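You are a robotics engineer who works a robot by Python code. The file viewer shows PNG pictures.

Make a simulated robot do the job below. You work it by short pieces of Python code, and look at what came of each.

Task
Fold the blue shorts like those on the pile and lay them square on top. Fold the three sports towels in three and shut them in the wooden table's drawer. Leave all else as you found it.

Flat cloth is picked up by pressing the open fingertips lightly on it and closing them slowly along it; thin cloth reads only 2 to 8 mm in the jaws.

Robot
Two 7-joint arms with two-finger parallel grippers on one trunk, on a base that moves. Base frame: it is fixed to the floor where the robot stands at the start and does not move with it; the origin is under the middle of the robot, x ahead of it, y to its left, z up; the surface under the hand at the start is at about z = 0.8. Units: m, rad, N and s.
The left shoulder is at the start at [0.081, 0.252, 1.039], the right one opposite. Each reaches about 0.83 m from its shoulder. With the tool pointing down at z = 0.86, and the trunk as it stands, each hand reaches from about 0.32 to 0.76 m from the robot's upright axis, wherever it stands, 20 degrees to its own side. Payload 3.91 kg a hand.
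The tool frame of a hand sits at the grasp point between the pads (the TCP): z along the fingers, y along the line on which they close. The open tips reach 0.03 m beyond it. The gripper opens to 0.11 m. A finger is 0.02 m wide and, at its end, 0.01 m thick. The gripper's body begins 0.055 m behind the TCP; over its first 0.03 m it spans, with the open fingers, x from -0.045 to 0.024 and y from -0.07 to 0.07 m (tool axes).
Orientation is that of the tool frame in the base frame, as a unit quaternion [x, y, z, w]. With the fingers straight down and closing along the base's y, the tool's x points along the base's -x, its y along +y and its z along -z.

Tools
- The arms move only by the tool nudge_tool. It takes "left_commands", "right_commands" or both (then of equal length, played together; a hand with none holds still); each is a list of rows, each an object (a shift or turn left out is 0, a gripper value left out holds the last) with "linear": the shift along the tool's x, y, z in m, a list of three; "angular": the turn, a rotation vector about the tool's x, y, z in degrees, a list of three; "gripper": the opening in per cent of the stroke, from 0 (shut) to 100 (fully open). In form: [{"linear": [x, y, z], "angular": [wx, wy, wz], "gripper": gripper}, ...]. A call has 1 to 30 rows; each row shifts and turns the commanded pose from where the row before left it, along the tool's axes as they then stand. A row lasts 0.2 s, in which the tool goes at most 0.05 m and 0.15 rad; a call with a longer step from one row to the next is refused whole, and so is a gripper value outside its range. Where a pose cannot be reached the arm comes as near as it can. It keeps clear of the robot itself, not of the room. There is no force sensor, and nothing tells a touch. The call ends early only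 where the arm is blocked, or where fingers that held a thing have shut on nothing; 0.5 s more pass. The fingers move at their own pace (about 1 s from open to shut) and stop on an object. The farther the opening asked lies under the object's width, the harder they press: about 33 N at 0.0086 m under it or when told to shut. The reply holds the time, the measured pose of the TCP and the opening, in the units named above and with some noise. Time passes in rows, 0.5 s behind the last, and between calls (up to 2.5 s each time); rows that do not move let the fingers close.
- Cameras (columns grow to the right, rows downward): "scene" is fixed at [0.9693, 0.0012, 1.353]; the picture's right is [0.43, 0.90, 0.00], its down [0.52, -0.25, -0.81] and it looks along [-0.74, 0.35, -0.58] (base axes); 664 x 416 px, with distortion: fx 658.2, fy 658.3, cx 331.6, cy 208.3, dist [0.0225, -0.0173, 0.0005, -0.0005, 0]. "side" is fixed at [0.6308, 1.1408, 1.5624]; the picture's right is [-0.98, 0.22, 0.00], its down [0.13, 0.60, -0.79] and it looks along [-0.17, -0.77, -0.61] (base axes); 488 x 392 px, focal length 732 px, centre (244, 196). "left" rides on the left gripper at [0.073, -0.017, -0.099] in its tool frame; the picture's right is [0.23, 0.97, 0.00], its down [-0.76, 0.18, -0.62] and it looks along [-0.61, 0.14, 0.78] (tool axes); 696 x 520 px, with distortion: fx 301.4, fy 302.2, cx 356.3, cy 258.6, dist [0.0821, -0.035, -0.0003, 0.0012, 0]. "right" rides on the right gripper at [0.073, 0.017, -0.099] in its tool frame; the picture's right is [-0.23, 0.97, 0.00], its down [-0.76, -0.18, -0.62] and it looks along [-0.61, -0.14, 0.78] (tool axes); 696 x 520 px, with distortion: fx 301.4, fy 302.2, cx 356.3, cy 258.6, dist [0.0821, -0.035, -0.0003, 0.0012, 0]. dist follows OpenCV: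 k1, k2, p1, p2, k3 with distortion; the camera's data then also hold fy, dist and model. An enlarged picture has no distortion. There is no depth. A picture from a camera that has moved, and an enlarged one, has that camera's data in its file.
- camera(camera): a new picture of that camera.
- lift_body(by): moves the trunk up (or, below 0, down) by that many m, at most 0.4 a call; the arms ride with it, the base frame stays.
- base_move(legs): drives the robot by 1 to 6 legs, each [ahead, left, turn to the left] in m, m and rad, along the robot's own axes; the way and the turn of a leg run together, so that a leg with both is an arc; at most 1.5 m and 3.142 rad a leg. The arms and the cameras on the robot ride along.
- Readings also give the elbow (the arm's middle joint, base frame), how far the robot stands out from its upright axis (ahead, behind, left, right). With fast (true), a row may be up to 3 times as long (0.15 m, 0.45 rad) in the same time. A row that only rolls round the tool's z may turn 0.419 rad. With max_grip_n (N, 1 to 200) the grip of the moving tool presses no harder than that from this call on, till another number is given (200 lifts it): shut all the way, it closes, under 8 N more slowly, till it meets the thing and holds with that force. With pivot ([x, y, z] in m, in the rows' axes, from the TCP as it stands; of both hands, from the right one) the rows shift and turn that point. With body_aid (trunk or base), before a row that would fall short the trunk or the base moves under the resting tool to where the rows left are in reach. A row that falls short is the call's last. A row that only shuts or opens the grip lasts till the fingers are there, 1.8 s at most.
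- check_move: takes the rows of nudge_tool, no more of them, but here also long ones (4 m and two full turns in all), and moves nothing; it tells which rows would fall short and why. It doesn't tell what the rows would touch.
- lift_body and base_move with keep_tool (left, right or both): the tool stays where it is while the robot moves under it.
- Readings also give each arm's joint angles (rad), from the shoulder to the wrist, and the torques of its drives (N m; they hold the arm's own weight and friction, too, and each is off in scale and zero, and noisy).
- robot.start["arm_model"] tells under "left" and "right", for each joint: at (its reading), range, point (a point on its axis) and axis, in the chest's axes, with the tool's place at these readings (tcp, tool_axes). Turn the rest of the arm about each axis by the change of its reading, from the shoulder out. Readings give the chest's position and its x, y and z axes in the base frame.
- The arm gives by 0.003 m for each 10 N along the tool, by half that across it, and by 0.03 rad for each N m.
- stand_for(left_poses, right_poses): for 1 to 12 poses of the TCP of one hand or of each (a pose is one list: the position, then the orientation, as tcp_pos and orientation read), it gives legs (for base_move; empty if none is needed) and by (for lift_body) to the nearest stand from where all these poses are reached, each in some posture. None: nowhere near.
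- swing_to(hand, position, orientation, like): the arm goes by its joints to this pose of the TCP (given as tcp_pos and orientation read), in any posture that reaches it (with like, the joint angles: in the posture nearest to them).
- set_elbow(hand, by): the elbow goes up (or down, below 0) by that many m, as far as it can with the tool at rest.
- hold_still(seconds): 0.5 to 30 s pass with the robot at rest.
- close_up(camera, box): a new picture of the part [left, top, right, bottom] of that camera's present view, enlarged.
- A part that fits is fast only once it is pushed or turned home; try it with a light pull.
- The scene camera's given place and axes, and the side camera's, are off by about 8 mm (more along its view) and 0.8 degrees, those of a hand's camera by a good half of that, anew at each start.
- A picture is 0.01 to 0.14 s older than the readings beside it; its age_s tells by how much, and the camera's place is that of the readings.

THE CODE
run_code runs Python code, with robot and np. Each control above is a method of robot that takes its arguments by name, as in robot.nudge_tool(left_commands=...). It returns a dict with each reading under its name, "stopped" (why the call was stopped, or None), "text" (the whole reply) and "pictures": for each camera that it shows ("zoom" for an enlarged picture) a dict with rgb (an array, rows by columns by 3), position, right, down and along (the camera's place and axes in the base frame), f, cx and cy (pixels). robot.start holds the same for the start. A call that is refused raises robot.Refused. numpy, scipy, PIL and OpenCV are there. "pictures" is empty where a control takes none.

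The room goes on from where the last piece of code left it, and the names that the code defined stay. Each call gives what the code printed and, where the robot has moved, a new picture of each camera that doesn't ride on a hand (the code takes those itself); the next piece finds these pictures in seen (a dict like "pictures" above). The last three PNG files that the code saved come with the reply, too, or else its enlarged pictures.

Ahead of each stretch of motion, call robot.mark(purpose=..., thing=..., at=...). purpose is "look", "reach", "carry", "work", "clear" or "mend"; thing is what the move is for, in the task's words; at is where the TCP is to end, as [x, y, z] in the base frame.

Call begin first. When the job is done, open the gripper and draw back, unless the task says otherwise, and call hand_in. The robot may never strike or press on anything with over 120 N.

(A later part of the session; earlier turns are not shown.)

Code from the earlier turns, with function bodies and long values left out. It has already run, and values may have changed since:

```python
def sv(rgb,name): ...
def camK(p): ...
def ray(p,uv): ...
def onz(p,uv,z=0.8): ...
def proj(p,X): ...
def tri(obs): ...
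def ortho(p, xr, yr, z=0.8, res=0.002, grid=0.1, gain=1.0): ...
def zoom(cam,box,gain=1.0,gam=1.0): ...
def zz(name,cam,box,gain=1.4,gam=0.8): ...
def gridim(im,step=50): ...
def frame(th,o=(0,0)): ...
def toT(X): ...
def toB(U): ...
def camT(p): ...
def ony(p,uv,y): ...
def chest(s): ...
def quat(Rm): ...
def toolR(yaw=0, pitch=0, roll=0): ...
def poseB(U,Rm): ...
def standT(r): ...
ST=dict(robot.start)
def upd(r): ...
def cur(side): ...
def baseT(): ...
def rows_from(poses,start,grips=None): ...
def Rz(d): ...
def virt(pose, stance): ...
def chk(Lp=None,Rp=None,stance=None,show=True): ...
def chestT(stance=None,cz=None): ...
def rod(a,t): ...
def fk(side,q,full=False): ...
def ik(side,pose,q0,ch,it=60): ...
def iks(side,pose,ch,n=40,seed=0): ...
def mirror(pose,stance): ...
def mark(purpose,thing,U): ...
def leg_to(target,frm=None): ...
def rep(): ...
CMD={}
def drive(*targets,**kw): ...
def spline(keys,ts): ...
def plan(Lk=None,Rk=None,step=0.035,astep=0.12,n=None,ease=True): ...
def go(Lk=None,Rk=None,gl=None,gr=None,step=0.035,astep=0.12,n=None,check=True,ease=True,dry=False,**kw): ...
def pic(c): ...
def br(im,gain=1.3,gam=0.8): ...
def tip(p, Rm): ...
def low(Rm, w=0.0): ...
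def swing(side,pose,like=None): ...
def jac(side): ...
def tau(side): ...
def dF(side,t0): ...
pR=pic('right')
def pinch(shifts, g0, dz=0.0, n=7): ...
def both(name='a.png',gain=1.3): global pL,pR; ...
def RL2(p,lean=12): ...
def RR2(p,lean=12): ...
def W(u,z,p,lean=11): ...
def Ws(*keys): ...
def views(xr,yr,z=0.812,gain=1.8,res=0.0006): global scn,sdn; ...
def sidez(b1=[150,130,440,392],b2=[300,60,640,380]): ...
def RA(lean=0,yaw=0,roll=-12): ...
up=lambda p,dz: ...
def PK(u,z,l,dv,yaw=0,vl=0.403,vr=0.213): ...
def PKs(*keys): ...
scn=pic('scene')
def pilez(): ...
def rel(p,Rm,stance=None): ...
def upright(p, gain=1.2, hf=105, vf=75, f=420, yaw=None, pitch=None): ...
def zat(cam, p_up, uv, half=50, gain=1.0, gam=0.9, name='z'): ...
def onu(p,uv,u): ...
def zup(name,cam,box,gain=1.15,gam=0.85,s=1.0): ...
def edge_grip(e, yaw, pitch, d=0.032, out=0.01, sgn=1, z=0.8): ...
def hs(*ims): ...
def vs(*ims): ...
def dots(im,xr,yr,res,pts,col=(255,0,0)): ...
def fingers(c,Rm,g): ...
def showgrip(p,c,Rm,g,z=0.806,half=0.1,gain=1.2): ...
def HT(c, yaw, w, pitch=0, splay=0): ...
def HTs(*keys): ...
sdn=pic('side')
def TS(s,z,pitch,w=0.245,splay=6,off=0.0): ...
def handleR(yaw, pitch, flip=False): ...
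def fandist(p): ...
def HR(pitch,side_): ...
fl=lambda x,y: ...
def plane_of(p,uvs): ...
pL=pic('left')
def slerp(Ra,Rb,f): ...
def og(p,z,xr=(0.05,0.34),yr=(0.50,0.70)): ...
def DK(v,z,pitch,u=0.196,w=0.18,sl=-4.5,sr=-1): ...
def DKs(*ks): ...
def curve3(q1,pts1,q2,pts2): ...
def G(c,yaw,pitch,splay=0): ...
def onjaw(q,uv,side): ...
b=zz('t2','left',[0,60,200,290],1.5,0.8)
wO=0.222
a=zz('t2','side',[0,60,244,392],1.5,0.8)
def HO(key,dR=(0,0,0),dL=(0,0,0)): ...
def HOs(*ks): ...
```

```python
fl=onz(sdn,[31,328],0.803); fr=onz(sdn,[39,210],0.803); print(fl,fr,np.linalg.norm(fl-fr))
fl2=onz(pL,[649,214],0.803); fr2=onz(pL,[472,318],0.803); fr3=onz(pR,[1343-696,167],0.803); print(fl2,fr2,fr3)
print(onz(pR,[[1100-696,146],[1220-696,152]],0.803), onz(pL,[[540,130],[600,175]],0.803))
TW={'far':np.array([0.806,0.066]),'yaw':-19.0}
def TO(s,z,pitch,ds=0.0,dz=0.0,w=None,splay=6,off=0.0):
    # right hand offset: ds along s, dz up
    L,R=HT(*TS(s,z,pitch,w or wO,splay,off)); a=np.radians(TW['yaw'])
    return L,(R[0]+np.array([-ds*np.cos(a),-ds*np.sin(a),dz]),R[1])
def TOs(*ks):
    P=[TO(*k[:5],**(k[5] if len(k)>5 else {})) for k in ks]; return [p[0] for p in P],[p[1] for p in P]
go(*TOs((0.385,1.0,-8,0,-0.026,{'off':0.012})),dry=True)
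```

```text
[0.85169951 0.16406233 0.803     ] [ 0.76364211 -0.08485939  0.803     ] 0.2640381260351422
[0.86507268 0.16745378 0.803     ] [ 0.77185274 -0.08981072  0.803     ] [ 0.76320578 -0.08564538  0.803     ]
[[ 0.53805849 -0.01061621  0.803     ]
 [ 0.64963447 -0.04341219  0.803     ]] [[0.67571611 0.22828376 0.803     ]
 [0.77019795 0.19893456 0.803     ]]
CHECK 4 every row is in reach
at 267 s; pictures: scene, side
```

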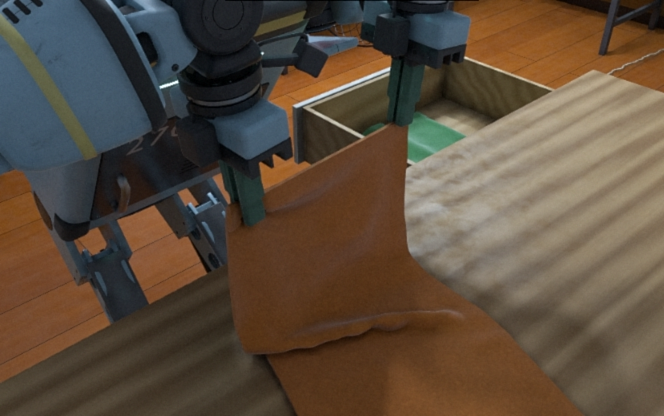

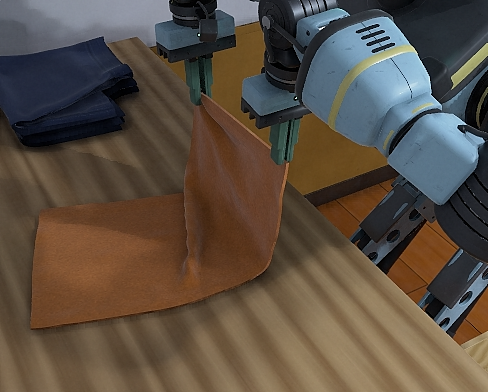

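```python
TW={'far':np.array([0.810,0.040]),'yaw':-18.5}; wO=0.224; o={'off':0.007}
go(*TOs((0.39,0.995,-8,0,-0.026,o)),step=0.02)
rep(); both(); views((0.38,0.90),(-0.12,0.34),z=0.804,gain=1.4,res=0.0008)
```

```text
left err mm [-0.4 -0.8 -0.4] deg 0.2 w 0.0024 N 6
right err mm [ 1.1 -0.4 -1.4] deg 0.29 w 0.0073 N 6
left [0.4824 0.2775 1.0241] z [-0.16 -0.06 -0.98] y [ 0.94 -0.31 -0.14] w 0.0024 q [ 2.44  0.71 -1.36  1.97  2.11 -1.82 -0.51] elb [0.42 0.57 1.12]
right [0.4108 0.0595 0.9971] z [-0.09  0.14 -0.99] y [ 0.94 -0.31 -0.14] w 0.0073 q [ 2.41  0.51 -1.32  2.19 -1.1   1.58  0.51] elb [ 0.45 -0.27  1.12]
base [0.076 0.119 0.361] chest [0.142 0.119 1.048] t 268.7 stopped None
at 269 s; pictures: scene, side, a.png, o.png
```

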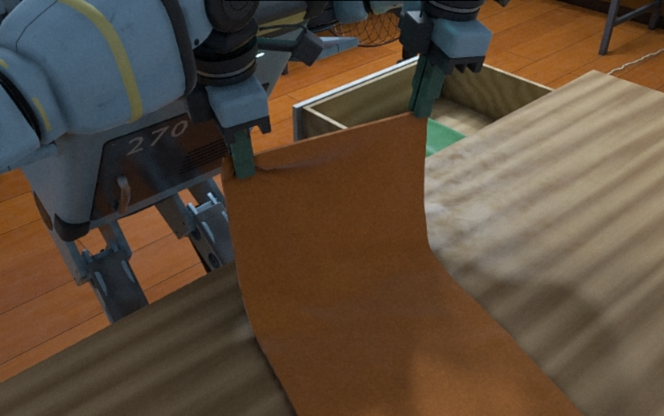

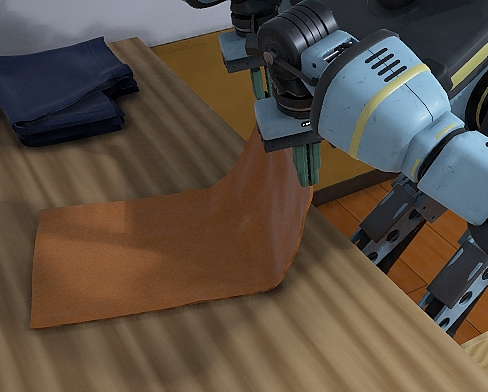

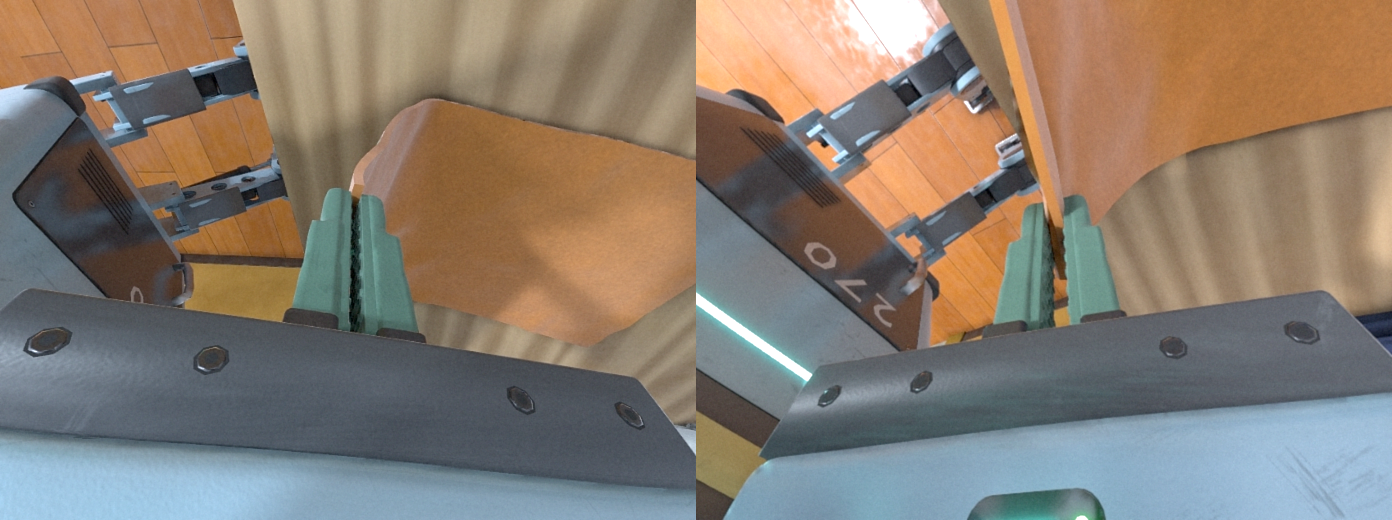

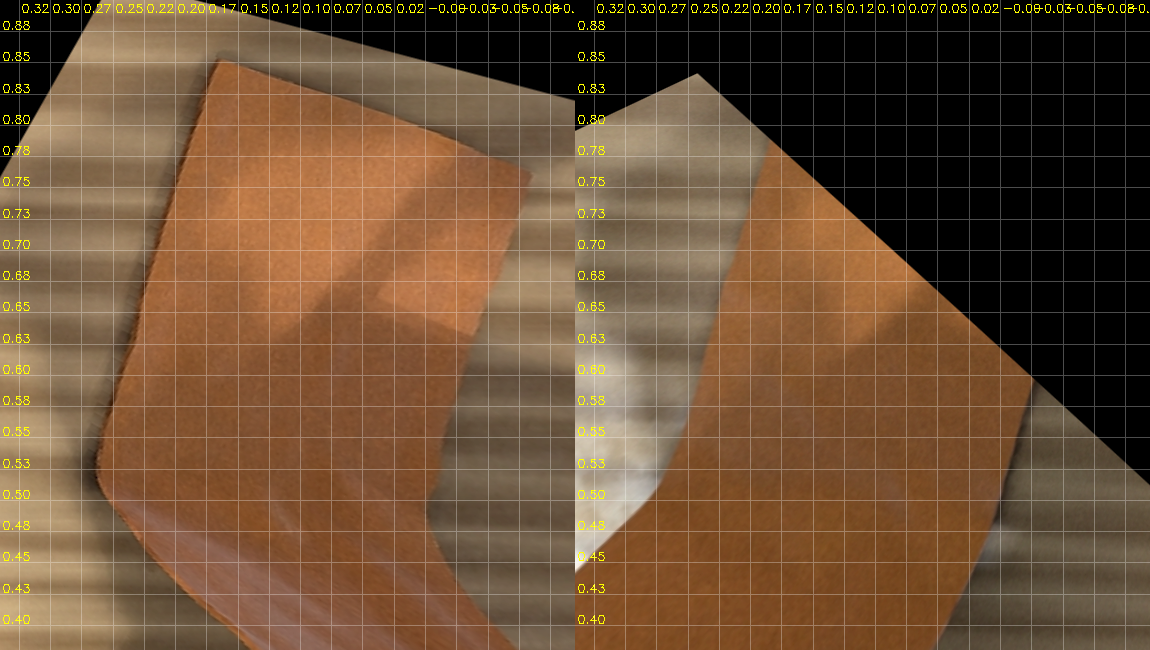

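```python
def TWc(X):
    X=np.atleast_2d(X); a=np.radians(TW['yaw']); ax=np.array([np.cos(a),np.sin(a)]); lt=np.array([-np.sin(a),np.cos(a)])
    d=X[:,:2]-TW['far']; return np.c_[-d@ax,d@lt,X[:,2]]
def onlat(p,uv,l):
    a=np.radians(TW['yaw']); n=np.array([-np.sin(a),np.cos(a),0]); c,v=ray(p,uv); t=(l+np.r_[TW['far'],0]@n-c@n)/(v@n); return TWc(c+v*t[:,None])
E=onlat(scn,[[573,415],[500,327],[455,280],[433,254],[426,228],[424,170],[424,117]],0.134); print(E.round(3), E[0,0]+np.linalg.norm(np.diff(E,axis=0),axis=1).sum())
E=onlat(scn,[[297,415],[272,370],[253,335],[240,290],[230,230],[223,178],[222,160]],-0.134); print(E.round(3), E[0,0]+np.linalg.norm(np.diff(E,axis=0),axis=1).sum())
E=onlat(sdn,[[31,328],[150,310],[250,293],[277,288],[296,252],[310,205],[314,186]],0.134); print(E.round(3), E[0,0]+np.linalg.norm(np.diff(E,axis=0),axis=1).sum())
a=zz('t1','scene',[200,90,440,240],1.8,0.8); sv(a,'z1.png')
```

```text
[[0.081 0.134 0.785]
 [0.208 0.134 0.792]
 [0.304 0.134 0.788]
 [0.359 0.134 0.79 ]
 [0.382 0.134 0.818]
 [0.4   0.134 0.899]
 [0.411 0.134 0.97 ]] 0.5509186618723668
[[ 0.174 -0.134  0.815]
 [ 0.248 -0.134  0.801]
 [ 0.315 -0.134  0.79 ]
 [ 0.356 -0.134  0.826]
 [ 0.373 -0.134  0.903]
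 [ 0.378 -0.134  0.969]
 [ 0.374 -0.134  0.995]] 0.542885084896345
[[0.    0.134 0.806]
 [0.164 0.134 0.808]
 [0.307 0.134 0.814]
 [0.347 0.134 0.816]
 [0.372 0.134 0.881]
 [0.387 0.134 0.962]
 [0.391 0.134 0.993]] 0.5298382163408756
at 269 s; pictures: z1.png
```

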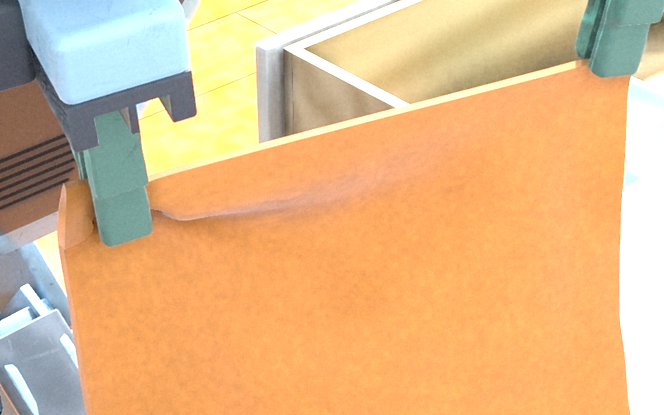

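```python
Lk,Rk=TOs((0.372,0.975,-8,0,-0.028,o),(0.328,0.953,-14,0.008,-0.026,o),(0.252,0.90,-22,0.021,-0.017,o),(0.208,0.827,-30,0.028,0.005,o))
mark('work','orange sports towel',Lk[-1][0])
go(Lk,Rk,step=0.024)
both(); views((0.38,0.90),(-0.12,0.34),z=0.808,gain=1.4,res=0.0008)
a=zz('t1','side',[90,150,330,330],1.6,0.8); sv(a,'z1.png')
```

```text
left err mm [-0.2 -0.6 -0.4] deg 0.48 w 0.0024 N 12
right err mm [-0.1  0.1 -0.5] deg 0.5 w 0.0073 N 12
at 272 s; pictures: scene, side, a.png, o.png, z1.png
```

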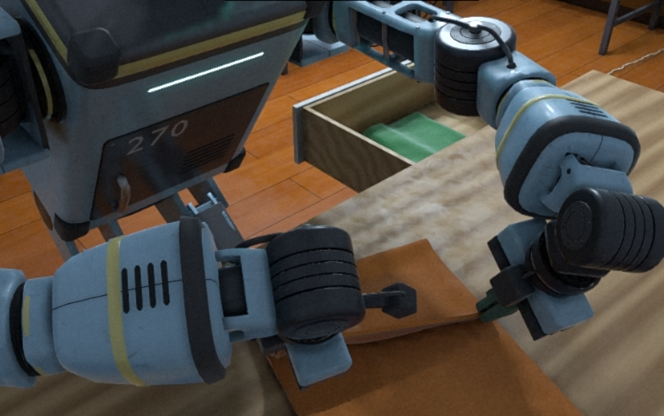

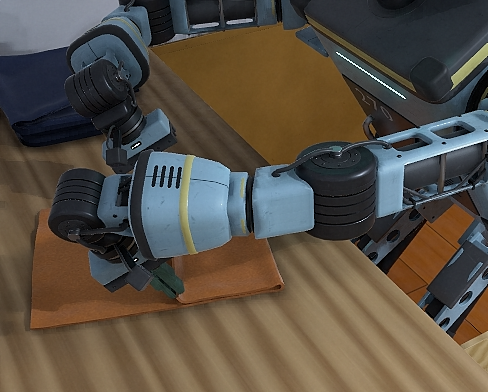

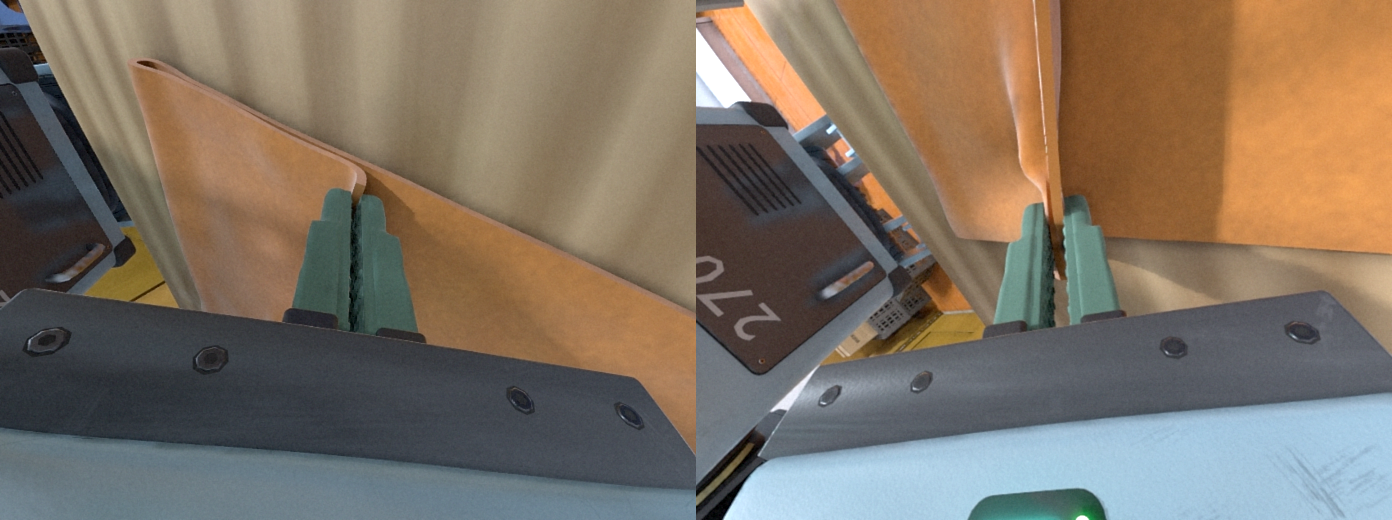

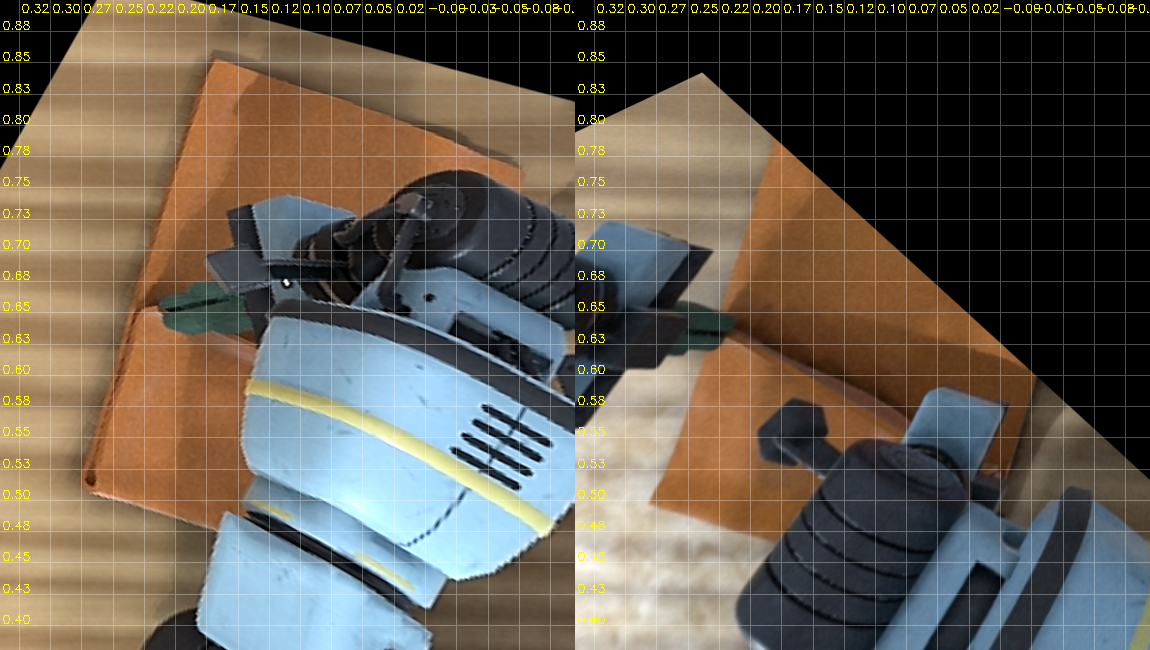

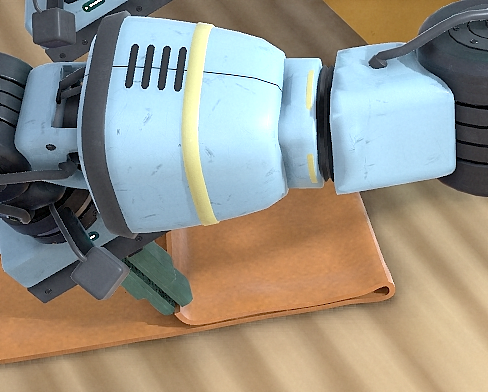

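```python
print(TWc(onz(pL,[[131,63],[200,305]],0.808)).round(3),TWc(onz(pR,[[955-696,237],[840-696,0]],0.808)).round(3))
Lk,Rk=TOs((0.197,0.832,-28,0.026,0.004,o))
mark('clear','orange sports towel',Lk[-1][0])
go(Lk,Rk,gl=[10,38,38],gr=[10,42,42],n=4)
both()
```

```text
[[ 0.395  0.118  0.808]
 [ 0.381 -0.139  0.808]] [[ 0.355 -0.141  0.808]
 [ 0.357  0.007  0.808]]
left err mm [-0.1 -2.  -0.2] deg 0.27 w 0.0416 N 4
right err mm [ 0.7 -0.7 -0.5] deg 0.32 w 0.0462 N 4
at 274 s; pictures: scene, side, a.png
```

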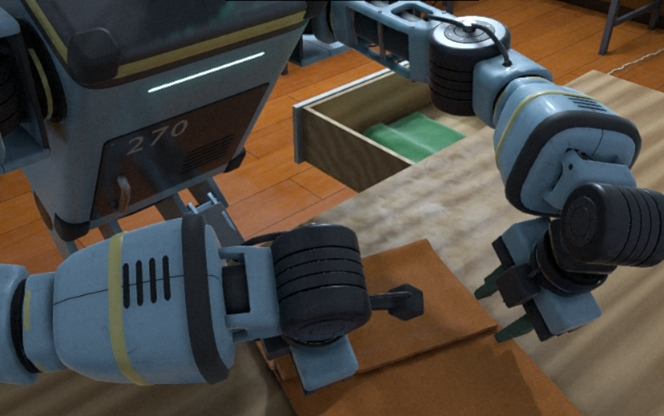

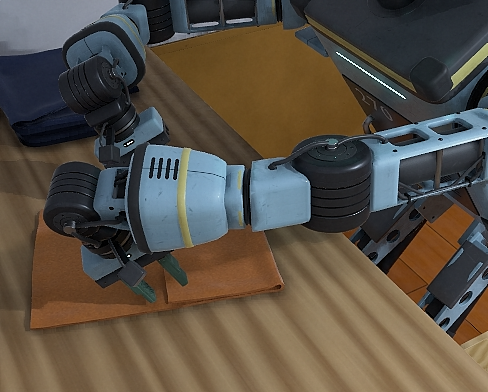

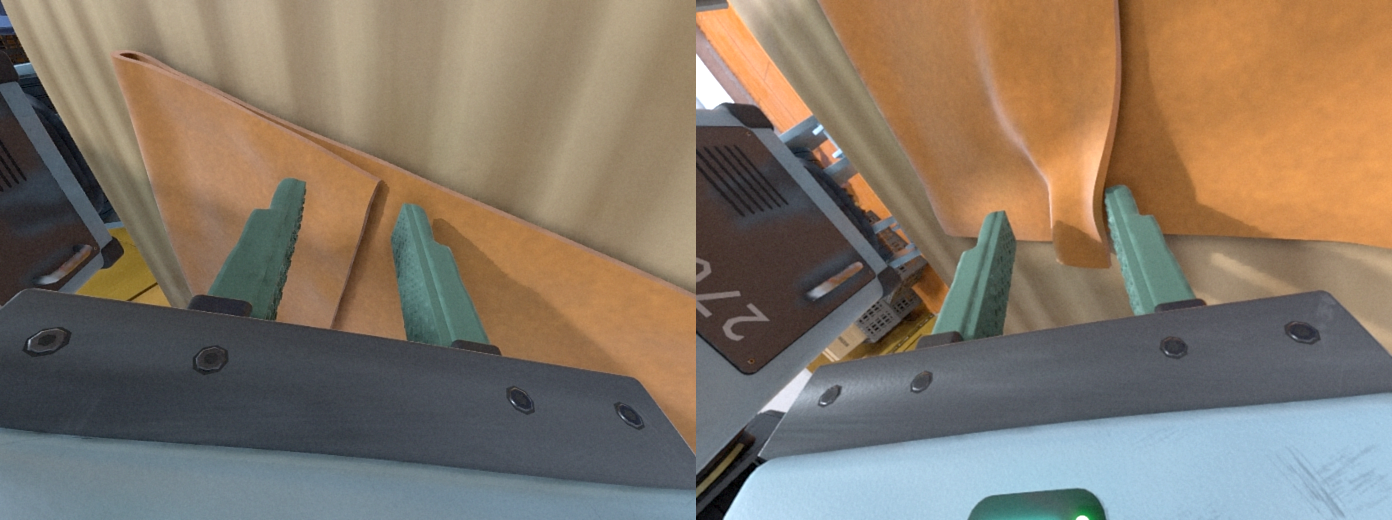

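```python
Lk,Rk=TOs((0.172,0.845,-22,0.018,0.0,o),(0.14,0.87,-14,0.008,0,o),(0.105,0.89,-6,0,0,{'w':0.23,'splay':0}))
go(Lk,Rk,gl=38,gr=[42,42,38],step=0.025)
both(); views((0.38,0.90),(-0.12,0.34),z=0.808,gain=1.4,res=0.0008)
a=zz('t1','scene',[220,220,520,416],1.8,0.8); sv(a,'z1.png')
```

```text
CHECK 5 left hand would fall short: row 5 (row 5: the arm is stretched; short by 0.012 m and 0.052 rad; no clear posture reaches the last pose from here; it does with the base 0.1 m ahead and 0.0 to the left; it does with the tool turned by [0.0, -0.262, 0.0] rad about the base axes; with body_aid the robot looks for a place from which the rows are in reach)
Traceback (most recent call last):
  File "code138", line 2, in <module>
    go(Lk,Rk,gl=38,gr=[42,42,38],step=0.025)
    ~~^^^^^^^^^^^^^^^^^^^^^^^^^^^^^^^^^^^^^^
  File "code14", line 56, in go
    raise RuntimeError('not in reach')
RuntimeError: not in reach
at 274 s; pictures: scene, side
```

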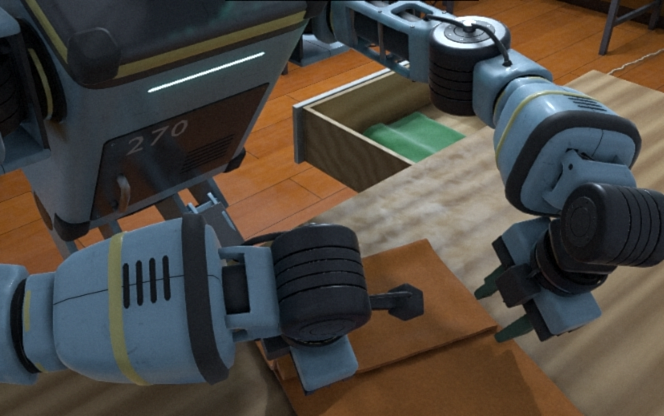

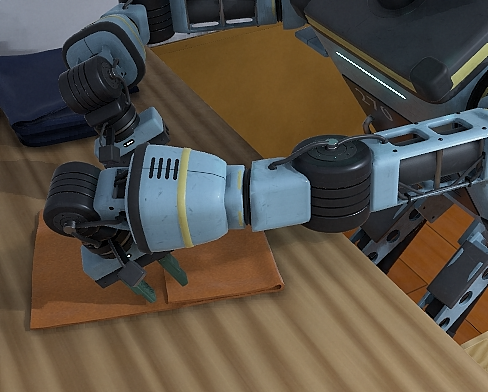

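```python
gF=HT(*TS(0.011,0.804,-6,0.228,0))
for st in [(0.18,0.13,-6),(0.2,0.13,-8),(0.21,0.13,-8),(0.21,0.14,-10),(0.22,0.12,-5)]:
    print(st,end=' '); chk([up(gF[0],0.08),gF[0]],[up(gF[1],0.08),gF[1]],st)
Lk,Rk=TOs((0.172,0.845,-22,0.018,0.0,o),(0.15,0.865,-14,0.004,0,o),(0.135,0.885,-6,0,0,{'w':0.228,'splay':0}))
go(Lk,Rk,gl=38,gr=[42,42,38],step=0.025)
both(); views((0.38,0.90),(-0.12,0.34),z=0.808,gain=1.4,res=0.0008)
a=zz('t1','scene',[220,220,520,416],1.8,0.8); sv(a,'z1.png')
```

```text
(0.18, 0.13, -6) every row is in reach
(0.2, 0.13, -8) every row is in reach
(0.21, 0.13, -8) every row is in reach
(0.21, 0.14, -10) every row is in reach
(0.22, 0.12, -5) every row is in reach
left err mm [-0.4 -1.5 -0.4] deg 0.09 w 0.0416 N 5
right err mm [ 1.1 -0.2 -0.4] deg 0.18 w 0.0416 N 5
at 275 s; pictures: scene, side, a.png, o.png, z1.png
```

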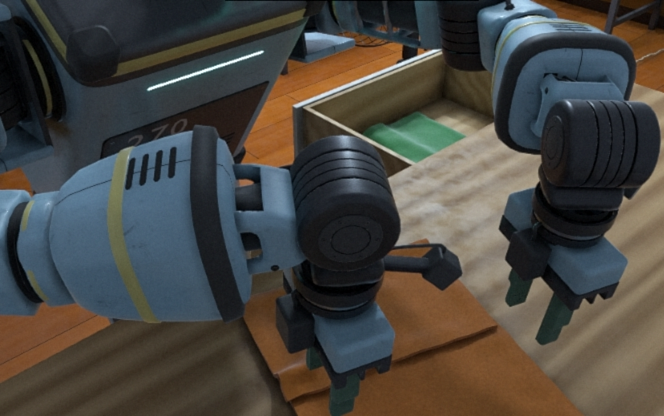

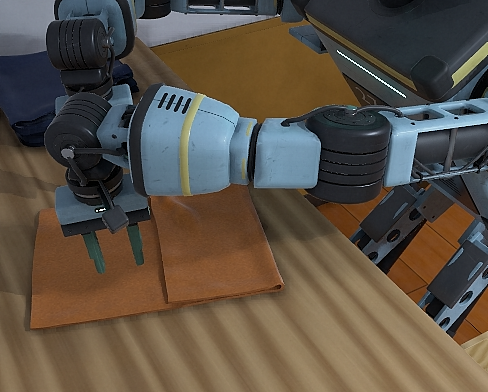

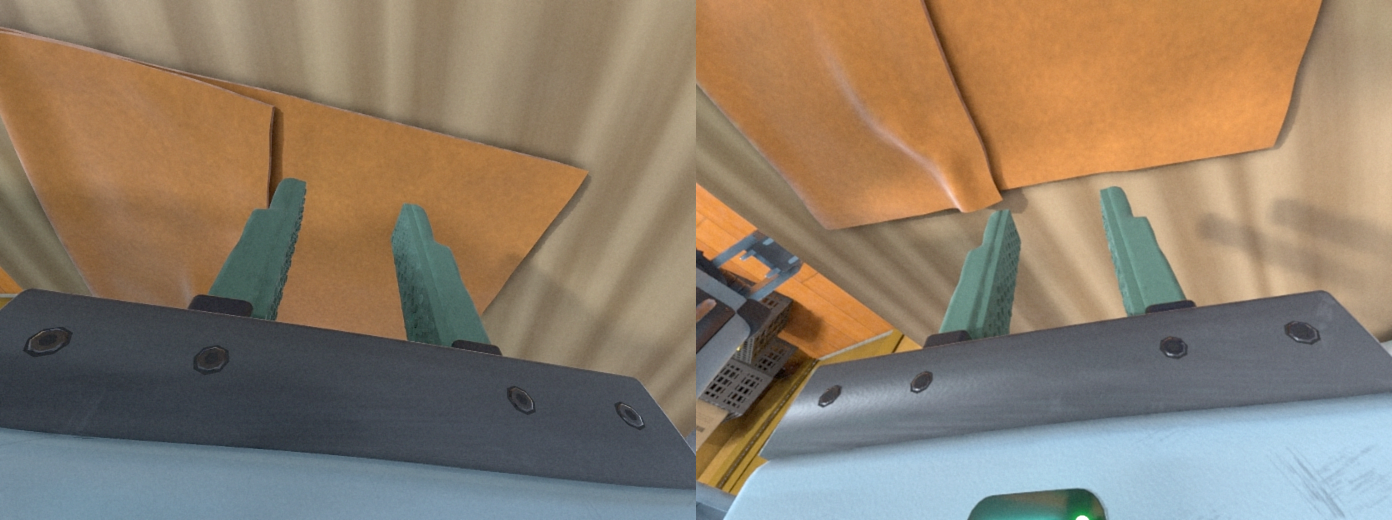

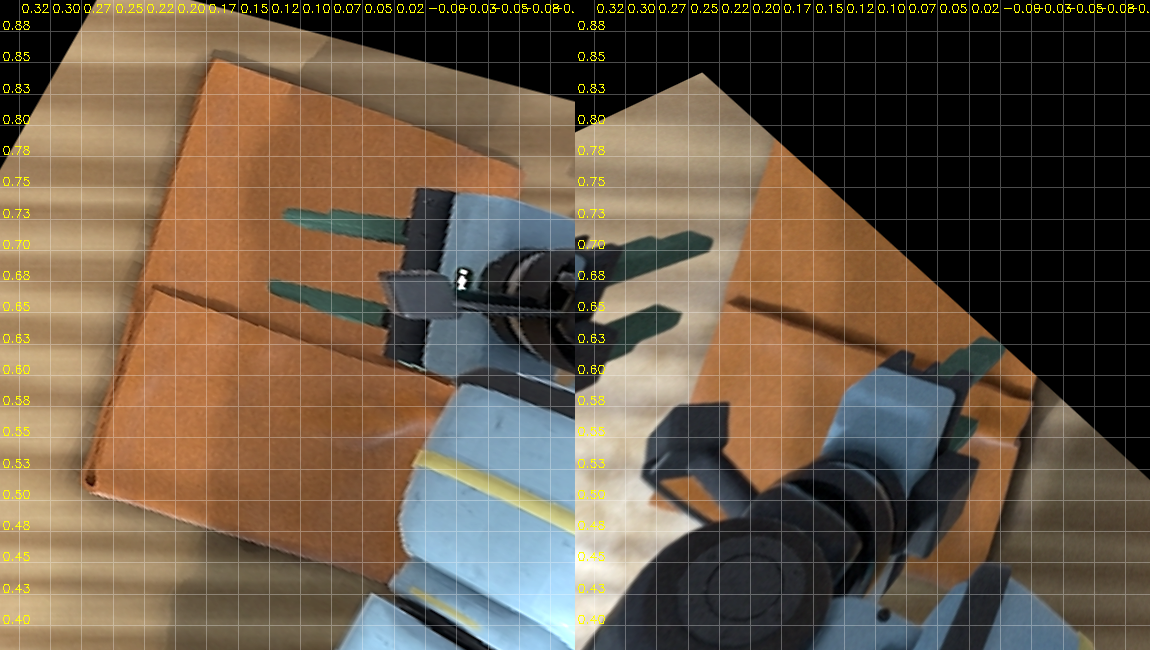

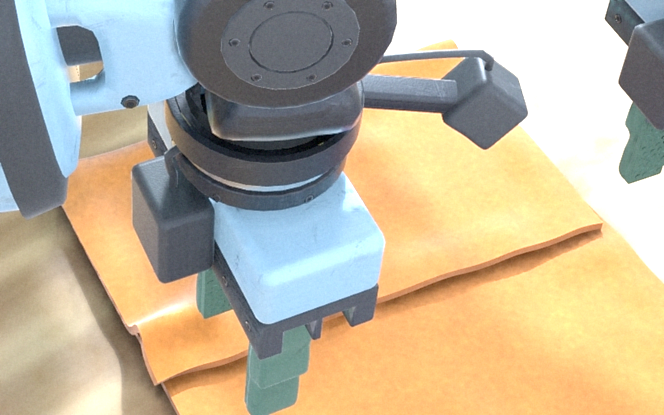

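```python
print('L',TWc(onz(pL,[[273,106],[589,171],[485,312]],0.805)).round(3).tolist())
print('R',TWc(onz(pR,[[1002-696,202],[922-696,0],[830-696,229],[1275-696,148],[1321-696,0]],0.805)).round(3).tolist())
print('S',TWc(onz(sdn,[[31,328],[39,210],[168,303],[283,287]],0.805)).round(3).tolist())
st=(0.192,0.082,0.4)
r=chk([up(gF[0],0.08),gF[0]],[up(gF[1],0.08),gF[1]],st); assert 'every' in r['text']
mark('reach','orange sports towel',gF[0][0])
drive(st); rep(); both()
```

```text
L [[0.202, 0.128, 0.805], [-0.006, 0.139, 0.805], [-0.008, -0.0, 0.805]]
R [[0.19, -0.142, 0.805], [0.192, -0.022, 0.805], [0.353, -0.143, 0.805], [0.006, -0.138, 0.805], [0.001, -0.068, 0.805]]
S [[0.0, 0.133, 0.805], [0.005, -0.13, 0.805], [0.19, 0.122, 0.805], [0.359, 0.122, 0.805]]
every row is in reach
left [0.8377 0.1483 0.9144] z [-0.1   0.03 -0.99] y [ 0.94 -0.32 -0.1 ] w 0.0416 q [ 2.32  0.05 -1.72  0.78  1.83 -1.68 -1.18] elb [0.61 0.32 1.09]
right [ 0.7663 -0.0661  0.9147] z [-0.1   0.03 -0.99] y [ 0.94 -0.32 -0.1 ] w 0.0416 q [ 2.25  0.49 -1.52  1.43 -1.41  1.71 -0.29] elb [ 0.58 -0.3   1.07]
base [0.201 0.081 0.074] chest [0.259 0.081 1.051] t 277.0 stopped None
at 277 s; pictures: scene, side, a.png
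```

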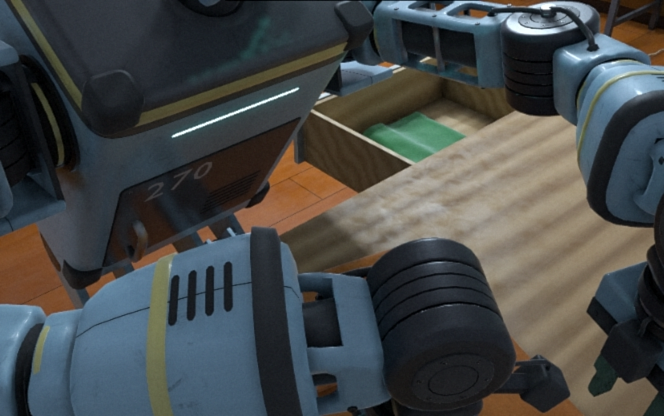

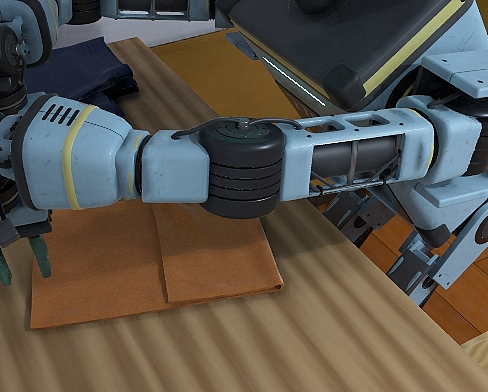

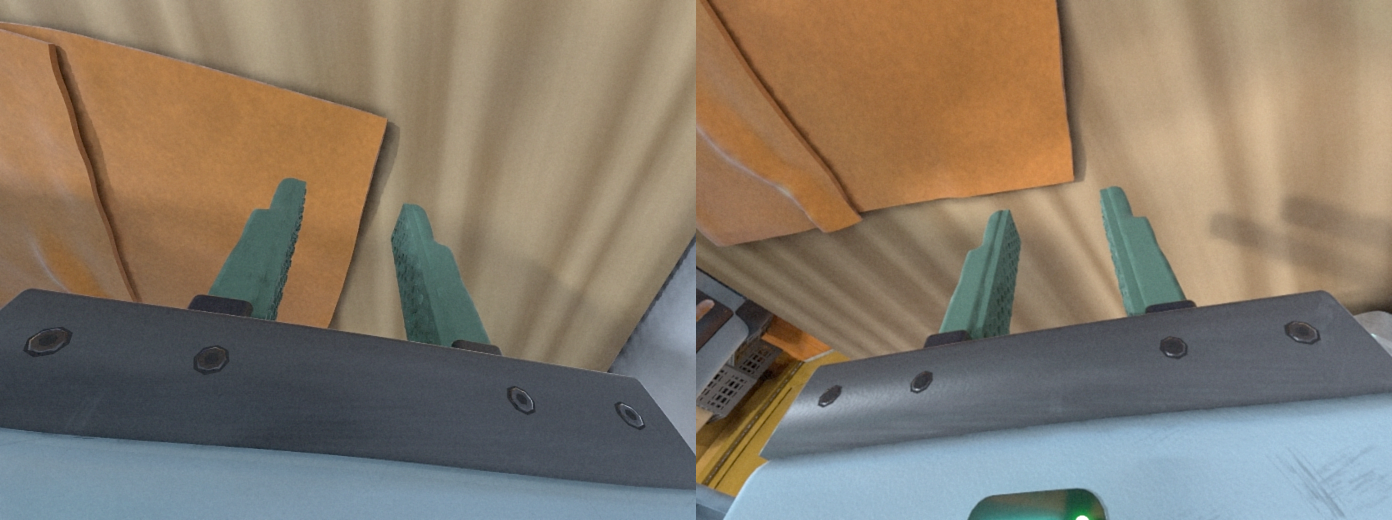

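```python
eL=TWc(onz(pL,[[387,119],[372,180],[350,260]],0.806)); eR=TWc(onz(pR,[[1073-696,181],[1068-696,120],[1058-696,0]],0.806)); print(eL.round(4),eR.round(4))
def TP(s,l,z,pitch,splay=0,dyaw=0):
    a=np.radians(TW['yaw']); c=TW['far']-s*np.array([np.cos(a),np.sin(a)])+l*np.array([-np.sin(a),np.cos(a)])
    return G([c[0],c[1],z],TW['yaw']+dyaw,pitch,splay)
sL=float(eL[:2,0].mean()); sR=float(eR[:2,0].mean()); lL=eL[0,1]-0.02; lR=eR[0,1]+0.02
gL=TP(sL+0.011,lL,0.8045,-6); gR=TP(sR+0.011,lR,0.8045,-6)
t0={s:tau(s) for s in ('left','right')}
go([up(gL,0.025),gL],[up(gR,0.025),gR],step=0.022)
print([dF(s,t0[s]).round(1) for s in t0]); both()
```

```text
[[0.0052 0.1383 0.806 ]
 [0.0041 0.0973 0.806 ]
 [0.004  0.0213 0.806 ]] [[ 0.0089 -0.1355  0.806 ]
 [ 0.0044 -0.0948  0.806 ]
 [-0.0016 -0.039   0.806 ]]
left err mm [0.2 0.4 3.1] deg 0.42 w 0.0413 N 4
right err mm [-0.5  0.4 -0.2] deg 0.27 w 0.0416 N 4
[array([0.6, 1. , 6.8]), array([ 1.9, -0.3, -0.5])]
at 278 s; pictures: scene, side, a.png
```

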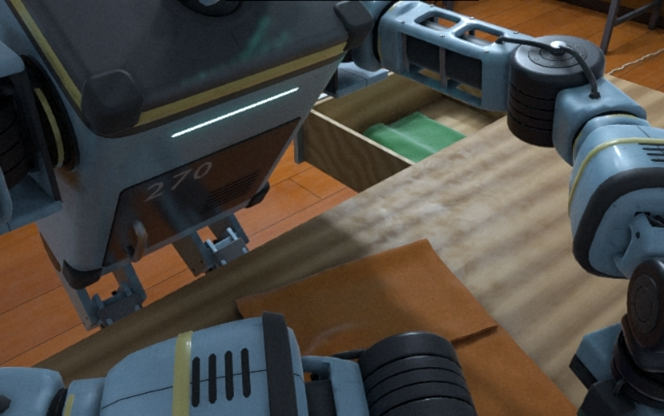

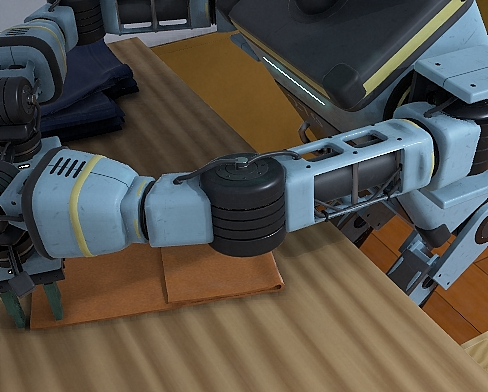

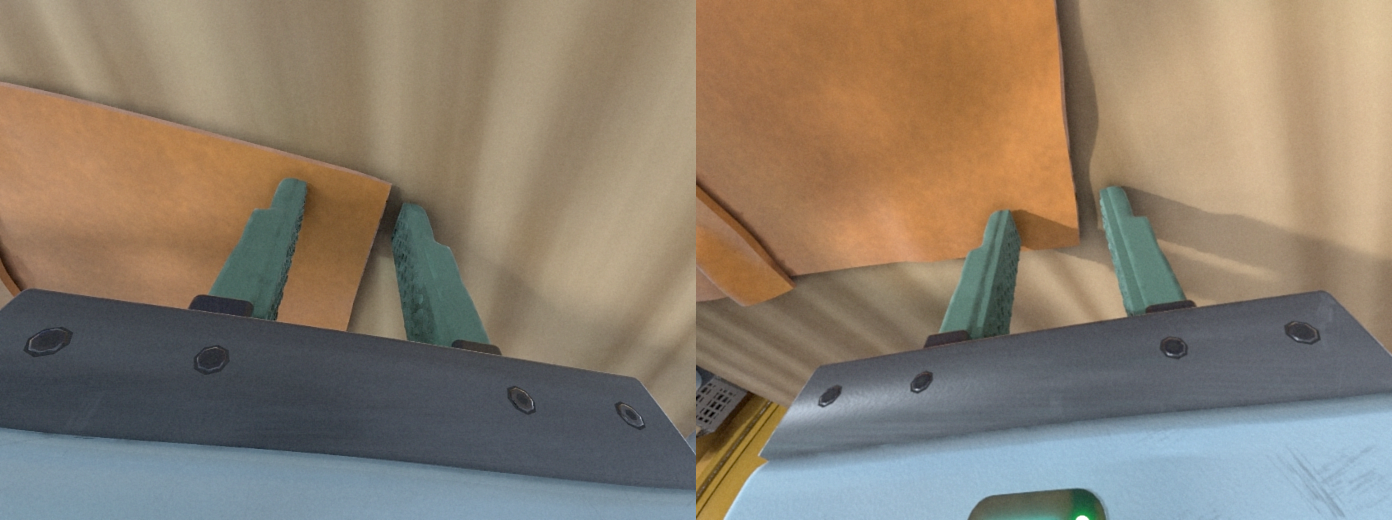

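```python
ax=Rz(TW['yaw'])@np.array([1.,0,0])
p,Rm=CMD['right']; 
# the right tips go 1.5 mm lower in the first row of the pinch
def pinch2(shifts,g0,dzs,n=7):
    rows={};ends={}
    for s,sh in shifts.items():
        p,Rm=CMD.get(s) or cur(s); G_=g0[s] if isinstance(g0,dict) else g0
        gs=list(np.linspace(G_,13,n)[1:])+[0,None,None]
        fr=[(G_-g)/G_ for g in gs[:n]]+[1,1]; fr[n-1]=(fr[n-2]+1)/2
        poses=[(p+np.array(sh)*f+[0,0,dzs[s]],Rm) for f in fr]
        rows[s+'_commands']=rows_from(poses,(p,Rm),gs); ends[s]=poses[-1]
    r=upd(robot.nudge_tool(**rows))
    for s in ends:
        CMD[s]=ends[s]; print(s,'err mm',((cur(s)[0]-ends[s][0])*1000).round(1),'w',ST[s+'_width'],r['stopped'])
pinch2({'left':-0.017*ax,'right':-0.017*ax},38,{'left':0.0005,'right':-0.002})
both()
```

```text
left err mm [ 0.4 -0.8  2.5] w 0.0032 None
right err mm [-0.2 -0.3  0.6] w 0.0049 None
at 280 s; pictures: scene, side, a.png
```

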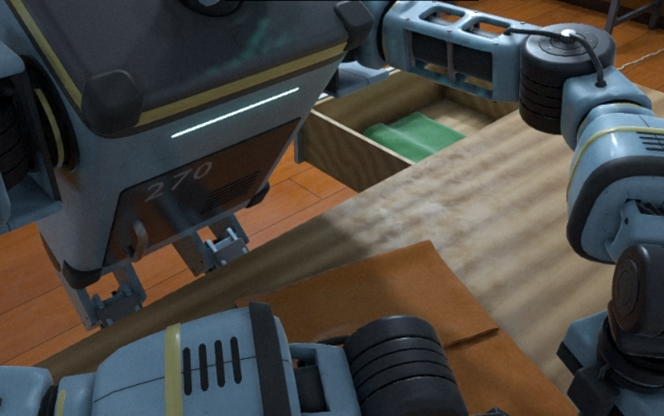

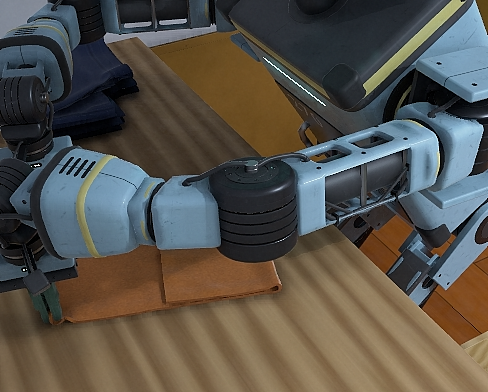

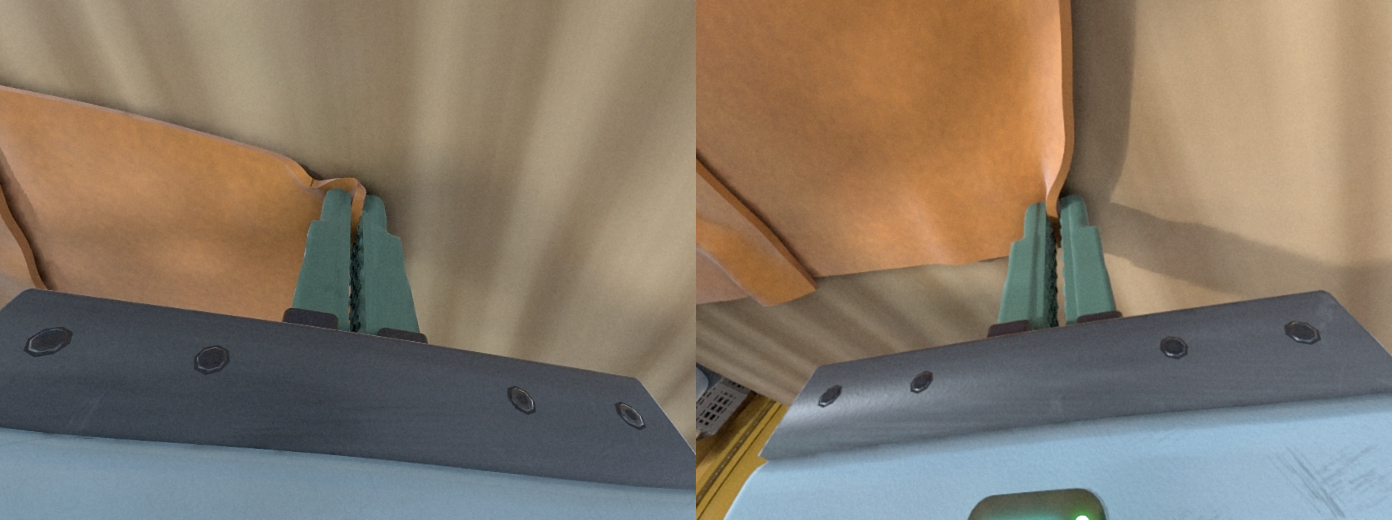

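```python
def F2(*ks): return [TP(s,lL,z,p,-sp) for s,z,p,sp in ks],[TP(s,lR,z,p,sp) for s,z,p,sp in ks]
print(lL,lR)
mark('work','orange sports towel',TP(0.318,lL,0.838,38)[0])
b=baseT(); st=(b[0]-0.15*ax[0],b[1]-0.15*ax[1],b[2]); print(st)
r=chk(*F2((0.27,0.925,18,2),(0.29,0.885,30,2),(0.32,0.838,38,2),(0.34,0.865,28,2),(0.33,0.93,20,2)),st)
assert 'every' in r['text']
go(*F2((0.045,0.86,2,1),(0.08,0.905,10,2),(0.118,0.925,18,2)),step=0.025)
drive(st); rep(); both()
print(TWc([cur(s)[0]+0.03*cur(s)[1][:,2] for s in ('left','right')]).round(3))
```

```text
0.11828849088305028 -0.11551397791332589
(np.float64(0.058893171269091465), np.float64(0.12883742823346475), np.float64(0.07414229489852978))
every row is in reach
left err mm [ 0.4 -0.4  0.6] deg 0.41 w 0.0028 N 7
right err mm [ 0.2 -0.3  0.1] deg 0.14 w 0.0024 N 7
left [0.5839 0.2401 0.9534] z [ 0.28 -0.13 -0.95] y [ 0.9  -0.31  0.31] w 0.0028 q [ 2.46  0.62 -1.67  1.88  1.6  -1.36 -0.62] elb [0.41 0.55 1.12]
right [0.5085 0.0169 0.9531] z [ 0.3  -0.07 -0.95] y [ 0.9  -0.31  0.31] w 0.0024 q [ 2.38  0.56 -1.51  2.12 -1.62  1.69  0.29] elb [ 0.42 -0.28  1.11]
base [0.053 0.131 0.074] chest [0.115 0.129 1.051] t 284.1 stopped None
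[[ 0.269  0.117  0.925]
 [ 0.269 -0.117  0.925]]
at 284 s; pictures: scene, side, a.png
```

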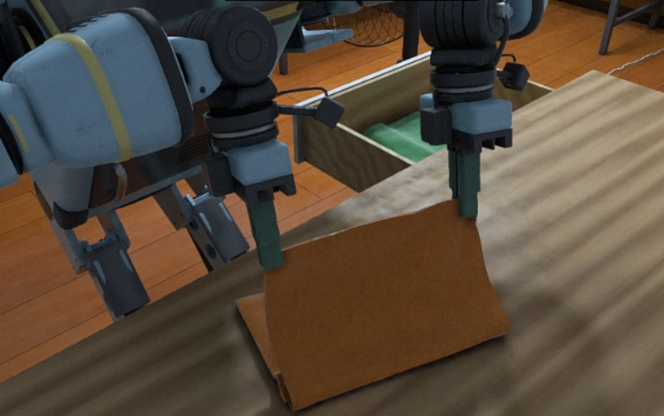

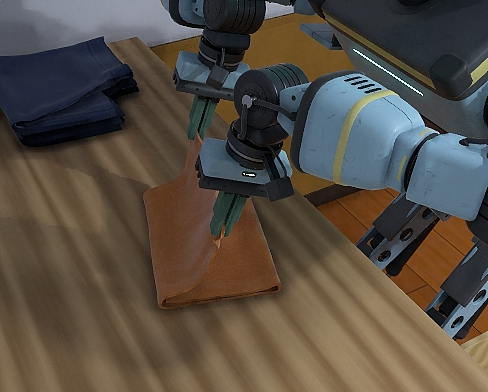

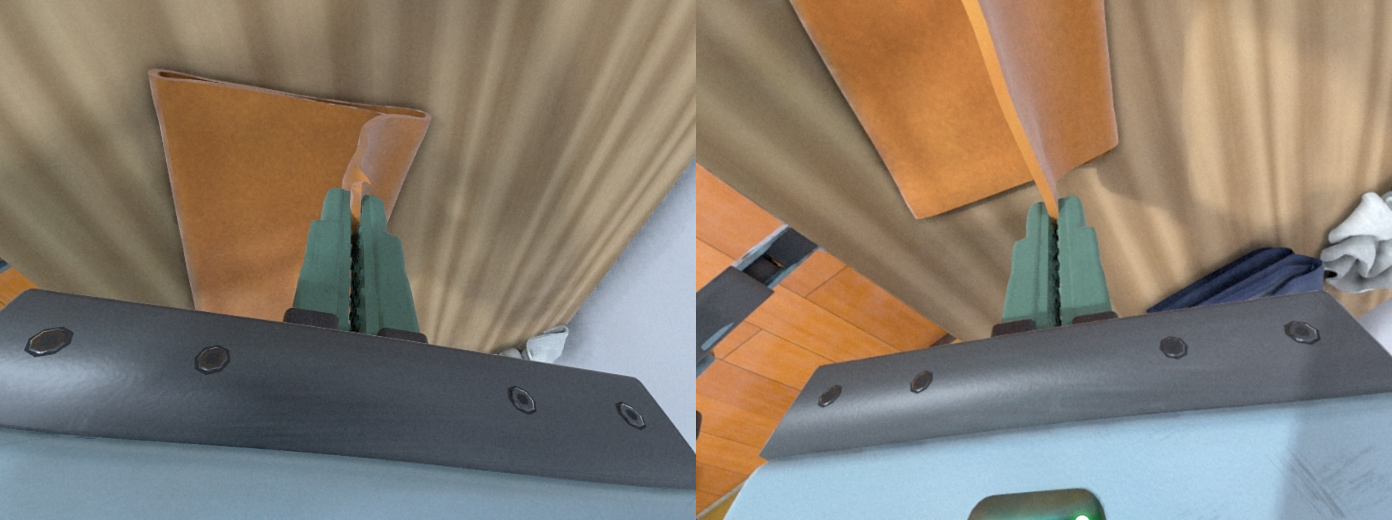

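```python
print('L',TWc(onz(pL,[[149,72],[196,308],[431,116],[392,215]],0.81)).round(3).tolist())
print('R',TWc(onz(pR,[[916-696,219],[790-696,0],[1118-696,146],[1105-696,0]],0.81)).round(3).tolist())
go(*F2((0.305,0.885,28,2),(0.336,0.835,36,2)),step=0.022)
both()
a=zz('t1','side',[120,150,330,330],1.6,0.8); sv(a,'z1.png')
```

```text
L [[0.365, 0.132, 0.81], [0.364, -0.082, 0.81], [0.172, 0.135, 0.81], [0.175, 0.039, 0.81]]
R [[0.357, -0.14, 0.81], [0.356, -0.006, 0.81], [0.179, -0.138, 0.81], [0.178, -0.043, 0.81]]
left err mm [-1.2  0.1  0.2] deg 0.32 w 0.0028 N 6
right err mm [-0.6  0.4 -0.1] deg 0.26 w 0.0024 N 6
at 286 s; pictures: scene, side, a.png, z1.png
```

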